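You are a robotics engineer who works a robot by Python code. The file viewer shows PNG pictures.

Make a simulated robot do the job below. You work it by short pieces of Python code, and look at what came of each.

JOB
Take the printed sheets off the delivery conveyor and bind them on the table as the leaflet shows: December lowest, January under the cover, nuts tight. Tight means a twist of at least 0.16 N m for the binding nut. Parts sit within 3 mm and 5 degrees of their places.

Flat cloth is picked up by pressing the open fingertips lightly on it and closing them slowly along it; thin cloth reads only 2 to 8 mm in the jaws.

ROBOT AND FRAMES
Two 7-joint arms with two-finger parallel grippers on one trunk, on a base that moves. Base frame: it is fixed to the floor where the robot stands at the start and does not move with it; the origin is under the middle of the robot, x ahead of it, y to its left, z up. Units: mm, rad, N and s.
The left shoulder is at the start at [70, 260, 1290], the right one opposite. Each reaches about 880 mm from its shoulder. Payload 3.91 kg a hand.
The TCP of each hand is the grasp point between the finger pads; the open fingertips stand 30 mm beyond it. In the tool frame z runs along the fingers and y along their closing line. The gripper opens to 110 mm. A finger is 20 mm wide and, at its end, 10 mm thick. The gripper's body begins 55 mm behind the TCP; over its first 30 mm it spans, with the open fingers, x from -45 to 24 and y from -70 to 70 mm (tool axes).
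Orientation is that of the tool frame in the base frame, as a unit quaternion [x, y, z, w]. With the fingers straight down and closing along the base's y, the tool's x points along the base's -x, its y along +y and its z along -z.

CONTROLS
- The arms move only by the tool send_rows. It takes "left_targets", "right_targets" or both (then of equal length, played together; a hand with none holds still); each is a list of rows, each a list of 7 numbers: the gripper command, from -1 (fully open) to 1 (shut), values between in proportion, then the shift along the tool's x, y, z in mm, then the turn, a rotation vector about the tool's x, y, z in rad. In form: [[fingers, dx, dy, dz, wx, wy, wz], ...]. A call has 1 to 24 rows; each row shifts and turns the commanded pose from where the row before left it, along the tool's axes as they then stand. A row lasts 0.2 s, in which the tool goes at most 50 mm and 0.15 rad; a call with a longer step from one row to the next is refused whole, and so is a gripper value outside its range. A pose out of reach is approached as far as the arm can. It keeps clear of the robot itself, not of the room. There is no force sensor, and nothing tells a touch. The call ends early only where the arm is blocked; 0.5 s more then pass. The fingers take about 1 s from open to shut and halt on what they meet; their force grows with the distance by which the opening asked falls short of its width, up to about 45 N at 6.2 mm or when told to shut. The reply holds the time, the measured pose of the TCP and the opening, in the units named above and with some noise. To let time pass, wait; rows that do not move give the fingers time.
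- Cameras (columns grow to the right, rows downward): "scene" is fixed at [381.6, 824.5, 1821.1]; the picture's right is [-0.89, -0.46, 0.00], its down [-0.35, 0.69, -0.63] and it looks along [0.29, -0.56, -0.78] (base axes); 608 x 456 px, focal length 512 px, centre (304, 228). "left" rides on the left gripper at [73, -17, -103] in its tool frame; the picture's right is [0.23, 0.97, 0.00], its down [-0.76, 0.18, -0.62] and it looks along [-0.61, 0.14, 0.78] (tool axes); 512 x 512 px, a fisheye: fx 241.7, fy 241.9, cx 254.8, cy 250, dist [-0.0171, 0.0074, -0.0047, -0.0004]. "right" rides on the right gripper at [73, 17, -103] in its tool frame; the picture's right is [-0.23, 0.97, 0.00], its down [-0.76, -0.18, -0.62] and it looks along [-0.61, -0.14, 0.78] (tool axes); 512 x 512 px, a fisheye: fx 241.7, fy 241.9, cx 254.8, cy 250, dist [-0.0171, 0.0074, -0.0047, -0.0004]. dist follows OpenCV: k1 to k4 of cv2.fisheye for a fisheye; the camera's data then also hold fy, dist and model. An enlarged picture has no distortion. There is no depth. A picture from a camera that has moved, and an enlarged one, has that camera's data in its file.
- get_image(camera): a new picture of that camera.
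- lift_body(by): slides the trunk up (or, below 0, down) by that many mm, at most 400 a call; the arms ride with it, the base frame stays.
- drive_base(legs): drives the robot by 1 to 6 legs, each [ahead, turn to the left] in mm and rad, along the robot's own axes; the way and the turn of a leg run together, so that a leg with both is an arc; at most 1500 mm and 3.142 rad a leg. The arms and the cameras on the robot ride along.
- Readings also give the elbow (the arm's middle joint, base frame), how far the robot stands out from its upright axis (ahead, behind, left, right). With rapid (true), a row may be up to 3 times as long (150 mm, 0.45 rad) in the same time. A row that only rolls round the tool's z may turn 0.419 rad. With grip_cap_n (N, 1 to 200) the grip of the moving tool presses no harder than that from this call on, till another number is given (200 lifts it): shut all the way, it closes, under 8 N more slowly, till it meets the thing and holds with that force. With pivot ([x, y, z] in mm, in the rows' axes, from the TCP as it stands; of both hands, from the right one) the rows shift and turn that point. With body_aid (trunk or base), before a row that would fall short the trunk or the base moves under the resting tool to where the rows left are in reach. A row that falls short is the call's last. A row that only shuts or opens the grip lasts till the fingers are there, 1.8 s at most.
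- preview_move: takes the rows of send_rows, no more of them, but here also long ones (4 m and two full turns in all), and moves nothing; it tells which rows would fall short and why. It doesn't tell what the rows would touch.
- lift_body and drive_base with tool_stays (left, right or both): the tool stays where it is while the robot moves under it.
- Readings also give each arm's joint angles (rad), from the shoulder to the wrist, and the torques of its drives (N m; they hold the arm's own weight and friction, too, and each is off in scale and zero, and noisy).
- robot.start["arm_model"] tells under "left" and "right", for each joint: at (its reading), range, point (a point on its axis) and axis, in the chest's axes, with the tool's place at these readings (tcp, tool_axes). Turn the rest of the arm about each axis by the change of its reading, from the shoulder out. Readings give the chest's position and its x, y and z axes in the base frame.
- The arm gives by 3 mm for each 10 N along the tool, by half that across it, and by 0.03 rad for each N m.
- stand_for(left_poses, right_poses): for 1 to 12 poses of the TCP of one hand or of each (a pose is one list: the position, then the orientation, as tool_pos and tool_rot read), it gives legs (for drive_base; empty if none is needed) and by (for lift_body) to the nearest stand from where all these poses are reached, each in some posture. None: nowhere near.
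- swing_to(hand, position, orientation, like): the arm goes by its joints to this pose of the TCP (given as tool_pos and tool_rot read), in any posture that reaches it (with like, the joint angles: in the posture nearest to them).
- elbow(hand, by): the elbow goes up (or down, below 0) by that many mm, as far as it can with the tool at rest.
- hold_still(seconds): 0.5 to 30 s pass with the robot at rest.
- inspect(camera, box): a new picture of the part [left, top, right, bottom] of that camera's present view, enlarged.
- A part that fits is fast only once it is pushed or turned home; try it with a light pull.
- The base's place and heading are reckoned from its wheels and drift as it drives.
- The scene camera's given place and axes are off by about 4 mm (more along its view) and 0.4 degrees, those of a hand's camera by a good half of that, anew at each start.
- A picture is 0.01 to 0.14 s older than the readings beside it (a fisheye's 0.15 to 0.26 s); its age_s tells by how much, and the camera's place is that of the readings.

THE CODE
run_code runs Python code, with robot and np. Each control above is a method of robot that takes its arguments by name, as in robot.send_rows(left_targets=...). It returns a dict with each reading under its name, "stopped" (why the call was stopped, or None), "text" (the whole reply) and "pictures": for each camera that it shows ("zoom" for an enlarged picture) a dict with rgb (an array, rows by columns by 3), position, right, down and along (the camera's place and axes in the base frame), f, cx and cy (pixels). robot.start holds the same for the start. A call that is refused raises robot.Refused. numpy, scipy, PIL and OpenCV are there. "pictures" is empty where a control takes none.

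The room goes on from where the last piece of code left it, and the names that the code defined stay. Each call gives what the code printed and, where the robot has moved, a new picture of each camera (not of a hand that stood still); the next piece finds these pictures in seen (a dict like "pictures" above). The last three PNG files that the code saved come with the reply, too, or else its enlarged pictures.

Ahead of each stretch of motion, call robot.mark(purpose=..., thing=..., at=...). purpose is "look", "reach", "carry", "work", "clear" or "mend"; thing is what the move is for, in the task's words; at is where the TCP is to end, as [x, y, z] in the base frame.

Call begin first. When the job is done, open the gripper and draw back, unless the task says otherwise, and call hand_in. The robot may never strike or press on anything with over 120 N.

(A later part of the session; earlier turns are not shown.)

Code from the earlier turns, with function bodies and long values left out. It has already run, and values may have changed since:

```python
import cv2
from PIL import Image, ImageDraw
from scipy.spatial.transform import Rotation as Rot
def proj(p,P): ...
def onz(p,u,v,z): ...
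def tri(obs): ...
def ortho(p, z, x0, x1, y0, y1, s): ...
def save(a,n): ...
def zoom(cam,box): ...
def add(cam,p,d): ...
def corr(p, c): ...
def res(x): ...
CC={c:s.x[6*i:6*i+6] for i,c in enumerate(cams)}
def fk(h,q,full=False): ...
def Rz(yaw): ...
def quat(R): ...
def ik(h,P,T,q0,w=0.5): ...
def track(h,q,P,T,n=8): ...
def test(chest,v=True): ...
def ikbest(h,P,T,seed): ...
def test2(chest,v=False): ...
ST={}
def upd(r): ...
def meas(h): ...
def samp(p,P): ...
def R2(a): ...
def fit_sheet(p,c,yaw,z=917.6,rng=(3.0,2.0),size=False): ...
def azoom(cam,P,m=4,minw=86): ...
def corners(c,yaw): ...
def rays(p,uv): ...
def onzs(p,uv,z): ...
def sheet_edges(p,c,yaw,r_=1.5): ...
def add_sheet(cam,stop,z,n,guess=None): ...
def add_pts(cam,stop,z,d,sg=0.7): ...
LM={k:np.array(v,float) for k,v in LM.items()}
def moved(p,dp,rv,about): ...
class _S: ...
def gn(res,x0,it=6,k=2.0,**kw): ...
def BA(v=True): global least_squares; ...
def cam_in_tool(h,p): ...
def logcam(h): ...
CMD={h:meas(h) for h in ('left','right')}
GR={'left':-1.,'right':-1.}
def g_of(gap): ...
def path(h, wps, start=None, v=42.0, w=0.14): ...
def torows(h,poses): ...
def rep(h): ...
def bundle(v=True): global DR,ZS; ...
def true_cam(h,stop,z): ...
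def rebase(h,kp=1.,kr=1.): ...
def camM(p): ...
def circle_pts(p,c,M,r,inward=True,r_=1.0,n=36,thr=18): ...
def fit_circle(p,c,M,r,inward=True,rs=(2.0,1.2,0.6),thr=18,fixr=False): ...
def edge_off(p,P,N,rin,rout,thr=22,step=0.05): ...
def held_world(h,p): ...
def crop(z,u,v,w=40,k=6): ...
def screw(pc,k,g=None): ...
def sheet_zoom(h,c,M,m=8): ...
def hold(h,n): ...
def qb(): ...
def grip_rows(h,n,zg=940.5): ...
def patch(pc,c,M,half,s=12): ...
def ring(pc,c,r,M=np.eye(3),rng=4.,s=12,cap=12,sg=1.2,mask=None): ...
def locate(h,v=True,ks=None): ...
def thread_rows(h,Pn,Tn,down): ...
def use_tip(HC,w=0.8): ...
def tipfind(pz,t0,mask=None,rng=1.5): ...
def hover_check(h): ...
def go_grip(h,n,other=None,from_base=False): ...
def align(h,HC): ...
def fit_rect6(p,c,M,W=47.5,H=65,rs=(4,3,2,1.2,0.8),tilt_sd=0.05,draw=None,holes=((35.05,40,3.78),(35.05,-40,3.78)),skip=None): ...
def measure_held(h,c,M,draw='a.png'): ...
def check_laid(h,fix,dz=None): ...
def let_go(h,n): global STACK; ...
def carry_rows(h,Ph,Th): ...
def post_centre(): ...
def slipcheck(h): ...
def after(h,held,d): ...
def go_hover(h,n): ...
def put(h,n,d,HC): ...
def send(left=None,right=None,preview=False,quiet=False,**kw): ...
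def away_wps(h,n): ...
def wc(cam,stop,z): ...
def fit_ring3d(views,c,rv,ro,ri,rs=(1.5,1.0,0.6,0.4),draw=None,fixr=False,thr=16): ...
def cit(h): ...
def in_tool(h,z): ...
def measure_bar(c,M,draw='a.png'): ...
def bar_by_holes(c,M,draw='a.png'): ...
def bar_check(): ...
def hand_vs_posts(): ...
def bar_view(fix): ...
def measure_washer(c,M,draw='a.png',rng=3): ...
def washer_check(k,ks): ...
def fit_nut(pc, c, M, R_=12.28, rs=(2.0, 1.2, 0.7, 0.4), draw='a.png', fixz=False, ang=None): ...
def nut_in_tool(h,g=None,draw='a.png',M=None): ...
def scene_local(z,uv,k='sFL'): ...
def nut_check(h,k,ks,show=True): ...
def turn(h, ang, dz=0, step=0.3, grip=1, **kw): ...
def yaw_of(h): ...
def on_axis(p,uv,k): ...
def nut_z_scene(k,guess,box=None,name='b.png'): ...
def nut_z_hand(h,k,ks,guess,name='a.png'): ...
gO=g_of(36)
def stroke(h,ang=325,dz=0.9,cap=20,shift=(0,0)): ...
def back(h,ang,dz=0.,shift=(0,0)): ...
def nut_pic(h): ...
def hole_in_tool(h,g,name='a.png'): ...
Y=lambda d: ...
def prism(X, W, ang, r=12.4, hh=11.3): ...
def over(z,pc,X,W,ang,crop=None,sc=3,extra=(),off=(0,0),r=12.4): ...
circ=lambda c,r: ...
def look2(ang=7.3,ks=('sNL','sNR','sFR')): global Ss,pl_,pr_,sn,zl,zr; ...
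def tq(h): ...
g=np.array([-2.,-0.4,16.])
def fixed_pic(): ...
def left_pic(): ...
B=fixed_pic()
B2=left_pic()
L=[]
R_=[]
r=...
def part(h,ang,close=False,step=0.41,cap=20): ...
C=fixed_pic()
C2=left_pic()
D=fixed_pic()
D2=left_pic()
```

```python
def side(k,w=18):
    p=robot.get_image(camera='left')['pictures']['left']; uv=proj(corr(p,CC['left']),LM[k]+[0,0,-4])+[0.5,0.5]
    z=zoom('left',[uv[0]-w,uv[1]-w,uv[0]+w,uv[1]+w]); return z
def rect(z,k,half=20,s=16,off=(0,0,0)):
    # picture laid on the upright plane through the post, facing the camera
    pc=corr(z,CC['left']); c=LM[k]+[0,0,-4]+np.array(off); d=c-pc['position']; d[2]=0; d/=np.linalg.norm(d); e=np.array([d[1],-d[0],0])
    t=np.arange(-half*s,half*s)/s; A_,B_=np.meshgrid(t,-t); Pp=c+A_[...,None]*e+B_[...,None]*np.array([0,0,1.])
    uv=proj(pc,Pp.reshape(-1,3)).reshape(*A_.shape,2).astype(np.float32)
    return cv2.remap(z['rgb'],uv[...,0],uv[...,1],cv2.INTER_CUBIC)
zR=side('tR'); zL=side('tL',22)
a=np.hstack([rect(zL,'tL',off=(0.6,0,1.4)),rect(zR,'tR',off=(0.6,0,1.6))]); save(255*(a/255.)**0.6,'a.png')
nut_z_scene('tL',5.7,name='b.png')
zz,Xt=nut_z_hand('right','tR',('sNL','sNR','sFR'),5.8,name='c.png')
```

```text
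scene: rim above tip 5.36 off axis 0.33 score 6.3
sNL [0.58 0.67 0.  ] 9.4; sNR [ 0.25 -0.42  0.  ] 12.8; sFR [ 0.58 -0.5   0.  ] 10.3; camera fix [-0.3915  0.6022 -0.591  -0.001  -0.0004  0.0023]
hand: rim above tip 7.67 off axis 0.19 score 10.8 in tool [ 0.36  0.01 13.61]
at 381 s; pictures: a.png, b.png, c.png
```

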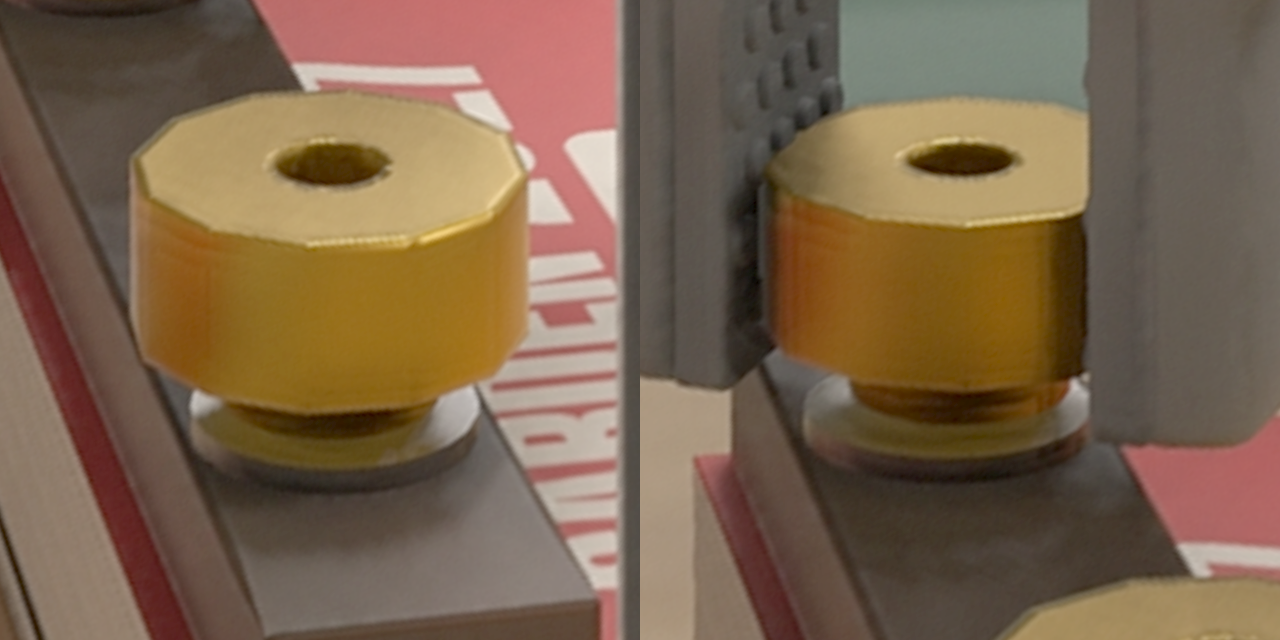

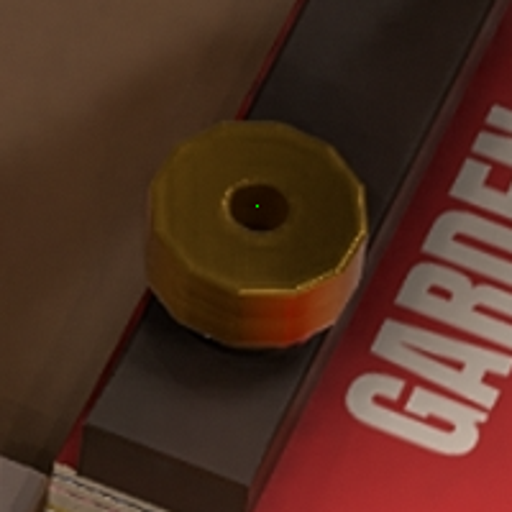

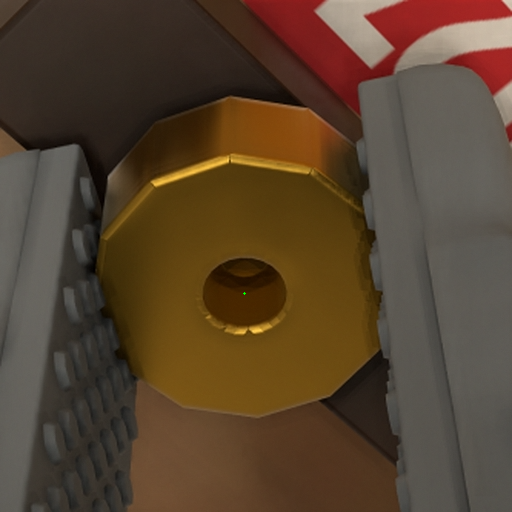

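```python
back('right',270)
done=0
while done<290:
    a=90 if done==0 else 50
    part('right',a,close=(done==0),step=0.3,cap=30); done+=a
    if tq('right')>0.22 or ST['right_finger_gap']>23.2: break
print(done)
upd(robot.hold_still(seconds=0.5)); print(tq('right'),yaw_of('right'),ST['right_joint angles'])
nut_in_tool('right',g,draw='b.png')
zR=side('tR'); a=np.hstack([rect(zL,'tL',off=(0.6,0,1.4)),rect(zR,'tR',off=(0.6,0,1.6))]); save(255*(a/255.)**0.6,'a.png')
```

```text
gap 22.4 torque 0.08 j7 -0.682 err [ 0.9 -1.2  0.5] [ 0.003  0.002 -0.004]
gap 22.6 torque 0.33 j7 0.19 err [-0.  -2.7  0.1] [-0.002 -0.004  0.004]
140
0.32 191.0 [1.328, -0.04, -2.037, 1.932, -1.225, -0.391, 0.19]
right nut top in tool [-5.18 -0.94 20.9 ] corner angle 11.3 inliers 60
at 389 s; pictures: scene, right, b.png, a.png
```

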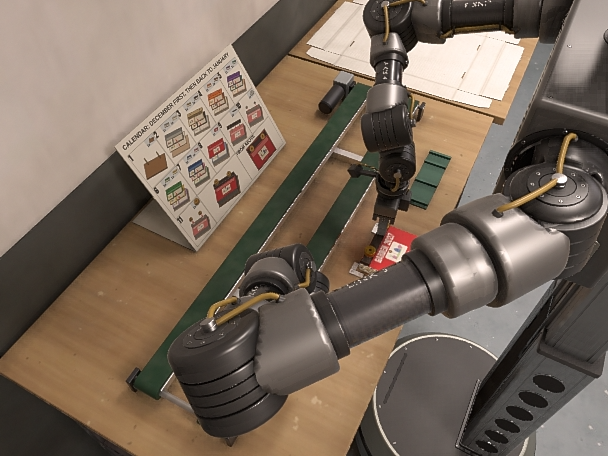

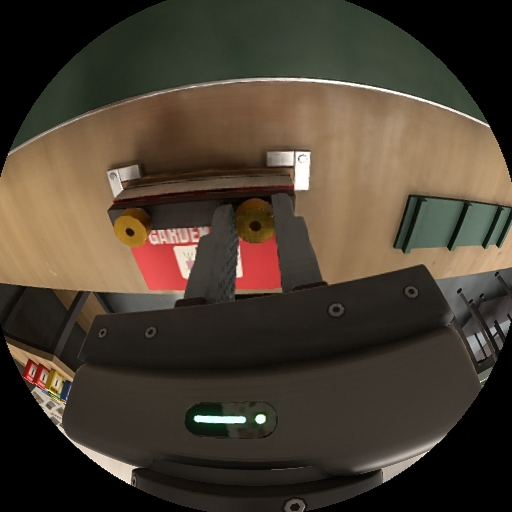

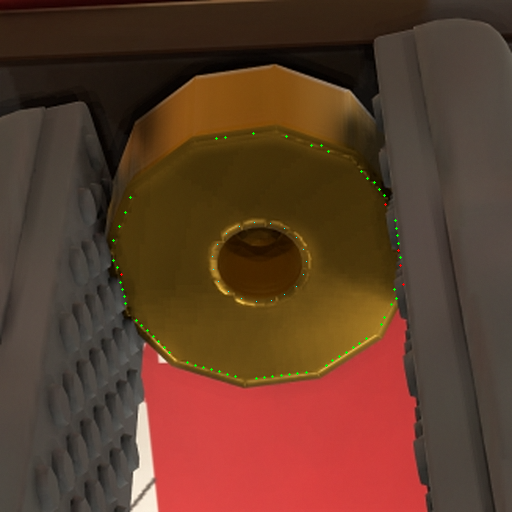

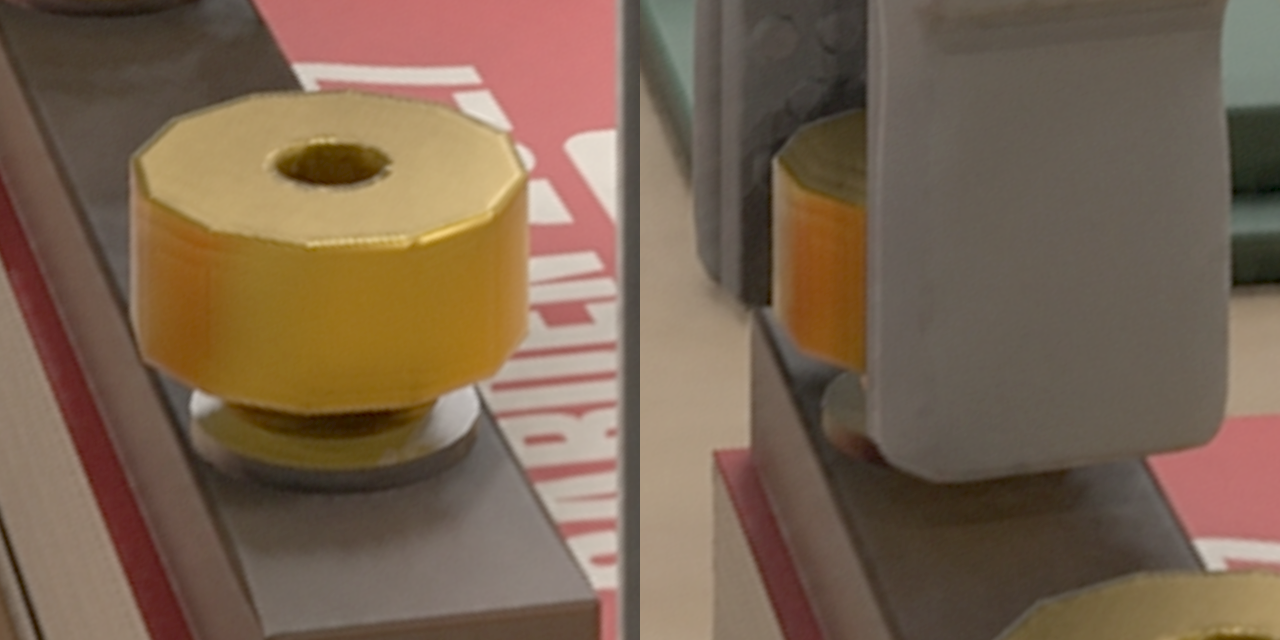

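```python
P,T=CMD['right']
tgt=np.array([565.,-150,975])
robot.mark(purpose='clear',thing='binding nut (right post)',at=list(tgt))
pr=path('right',[(P+[0,0,32],None,gO,20.),(P+[3,-50,48],Y(185),g_of(55)),(tgt+[0,25,2],Y(152),-1),(tgt,Y(150),-1,20.)],start=(P,T,gO))
print(len(pr)); pv=send(right=pr,preview=True); print(pv); assert 'short' not in pv
send(right=[(P,T,gO)],quiet=True); print(ST['right_finger_gap'])
send(right=pr)
upd(robot.hold_still(seconds=1.0))
z=azoom('right',[LM['sNR'],LM['sNL'],LM['sFR'],LM['sFL'],LM['tR']+[0,0,10],LM['tL']+[0,0,10]],m=14); save(np.array(Image.fromarray(z['rgb']).rotate(180)),'a.png')
z2=zoom('scene',[340,205,425,290]); save(z2['rgb'],'b.png')
zR=side('tR'); zL=side('tL',22); a=np.hstack([rect(zL,'tL',off=(0.6,0,1.4)),rect(zR,'tR',off=(0.6,0,1.6))]); save(255*(a/255.)**0.6,'c.png')
```

```text
9
every row is in reach
35.7
right t 391.3 pos [ 562.8 -149.4  976.3] err [-2.2  0.6  1.3] rot err [ 0.0044  0.0009 -0.0022] gap 109.8 q [1.499, 0.703, -2.135, 2.306, -1.126, -0.438, 0.466]
at 392 s; pictures: scene, right, a.png, b.png, c.png
```

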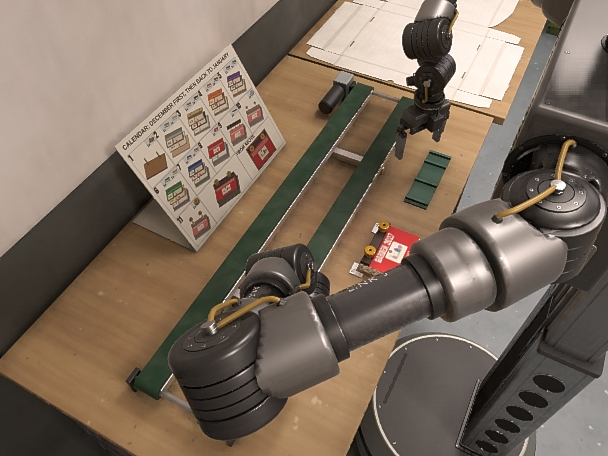

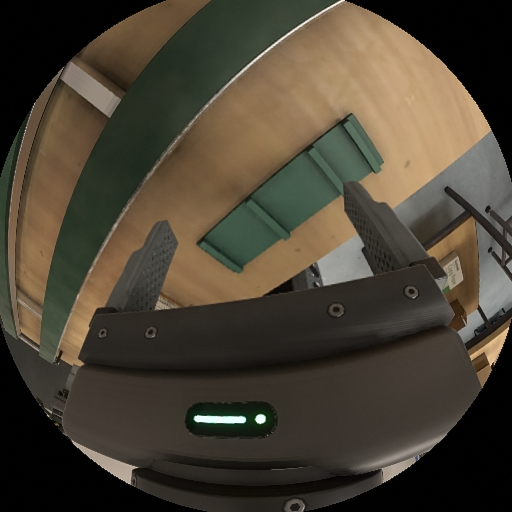

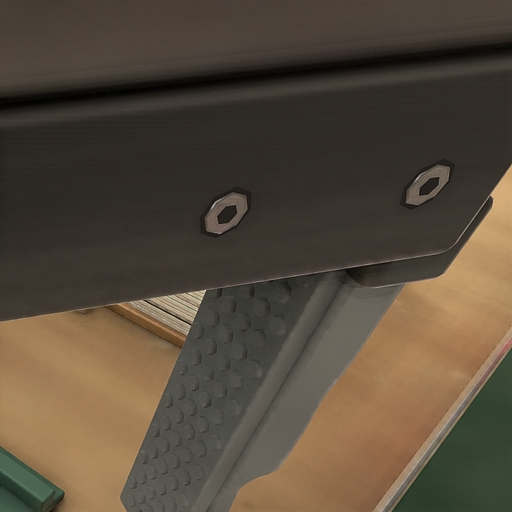

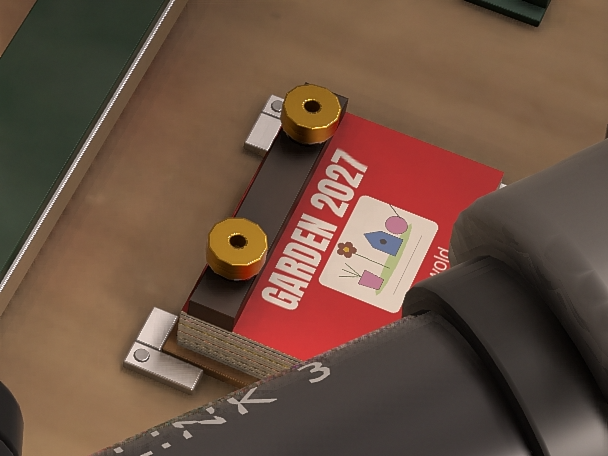

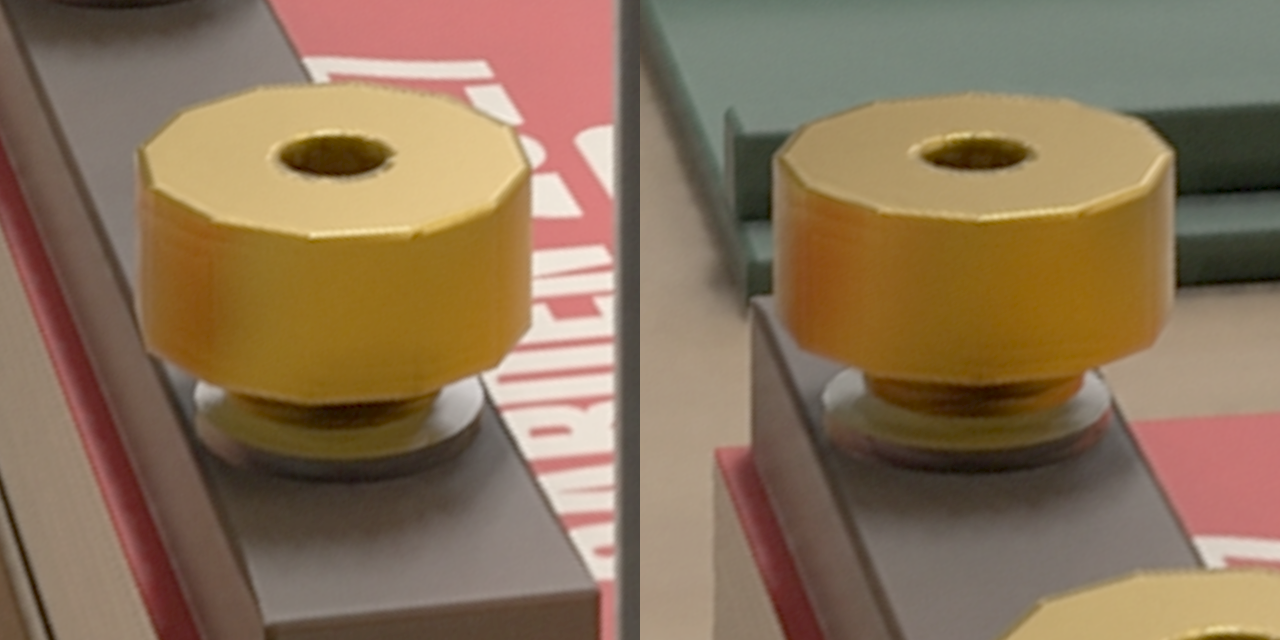

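```python
z=zoom('scene',[105,35,295,260]); save(np.array(Image.fromarray(z['rgb']).rotate(-42,Image.BICUBIC,expand=True).resize((1100,1100),Image.BICUBIC)),'a.png')
z=zoom('scene',[175,150,275,255]); save(np.array(Image.fromarray(z['rgb']).rotate(-45,Image.BICUBIC,expand=True)),'b.png')
z=azoom('left',[LM['tL']+[0,-30,-15]],minw=70); save(np.array(Image.fromarray(z['rgb']).rotate(140,Image.BICUBIC)),'c.png')
print(nut_z_scene('tL',5.5,name='x.png') , nut_z_scene('tR',5.5,name='x.png'))
import os; os.remove('x.png')
print(ST['left_finger_gap'],ST['right_finger_gap'],ST['left_tool_pos'],ST['right_tool_pos'])
```

```text
scene: rim above tip 6.04 off axis 0.11 score 11.9
scene: rim above tip 6.47 off axis 0.2 score 11.5
6.039370471826601 6.474655943067887
36.3 109.8 [553.5, 469.8, 950.9] [562.1, -148.7, 975.3]
at 392 s; pictures: a.png, b.png, c.png
```

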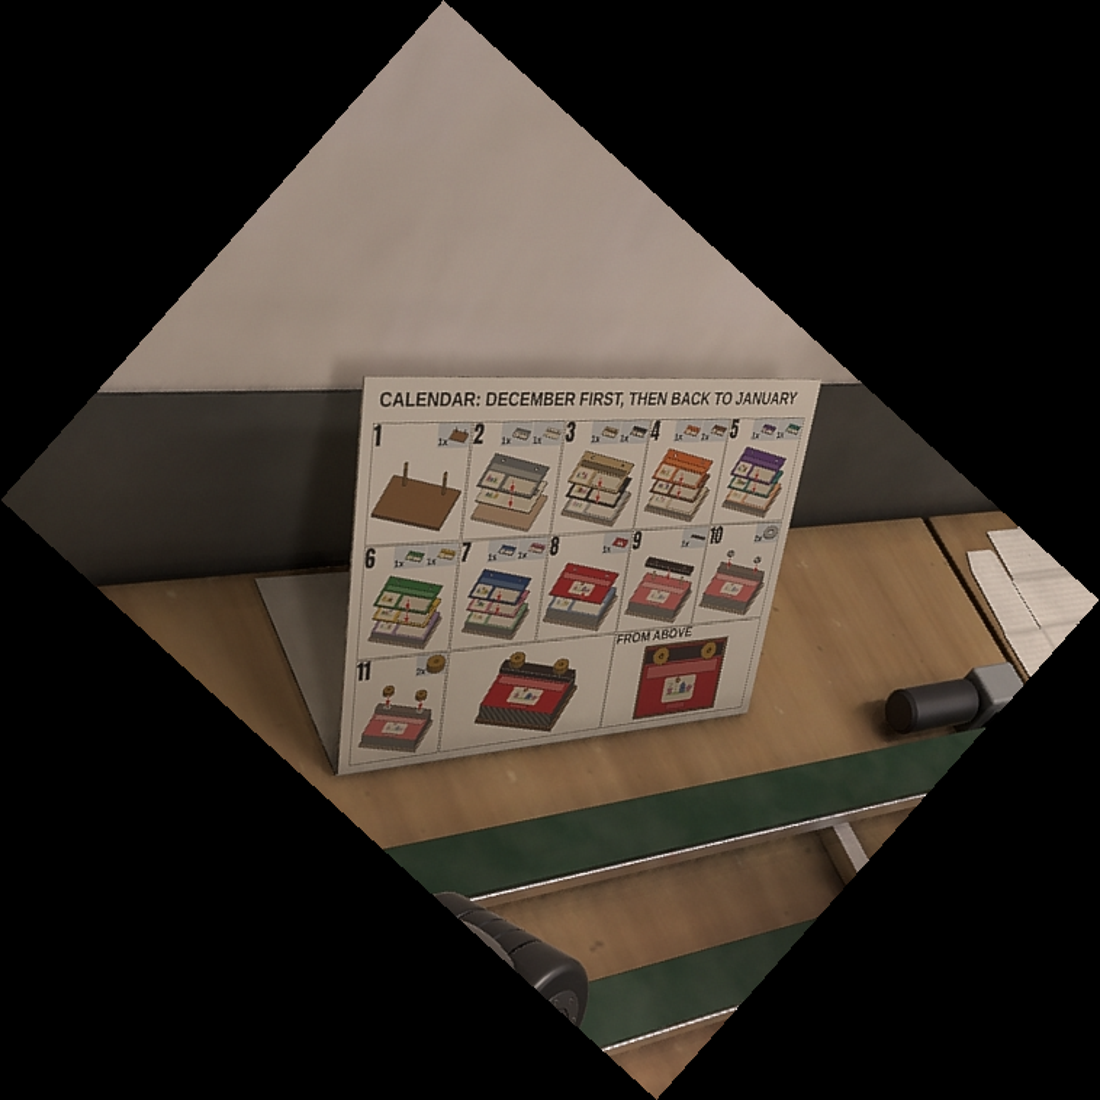

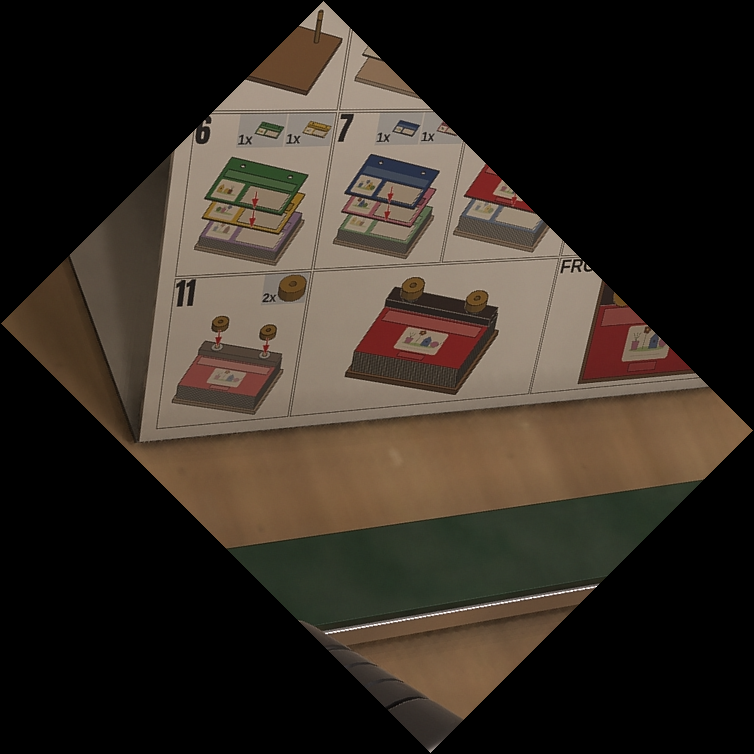

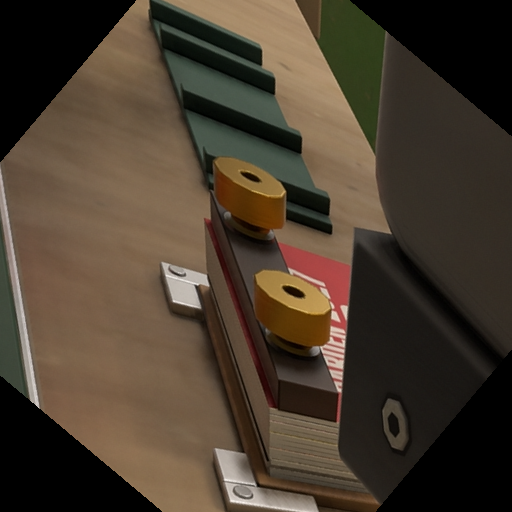

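Request:
hand_in()

```text
Handed in.
```

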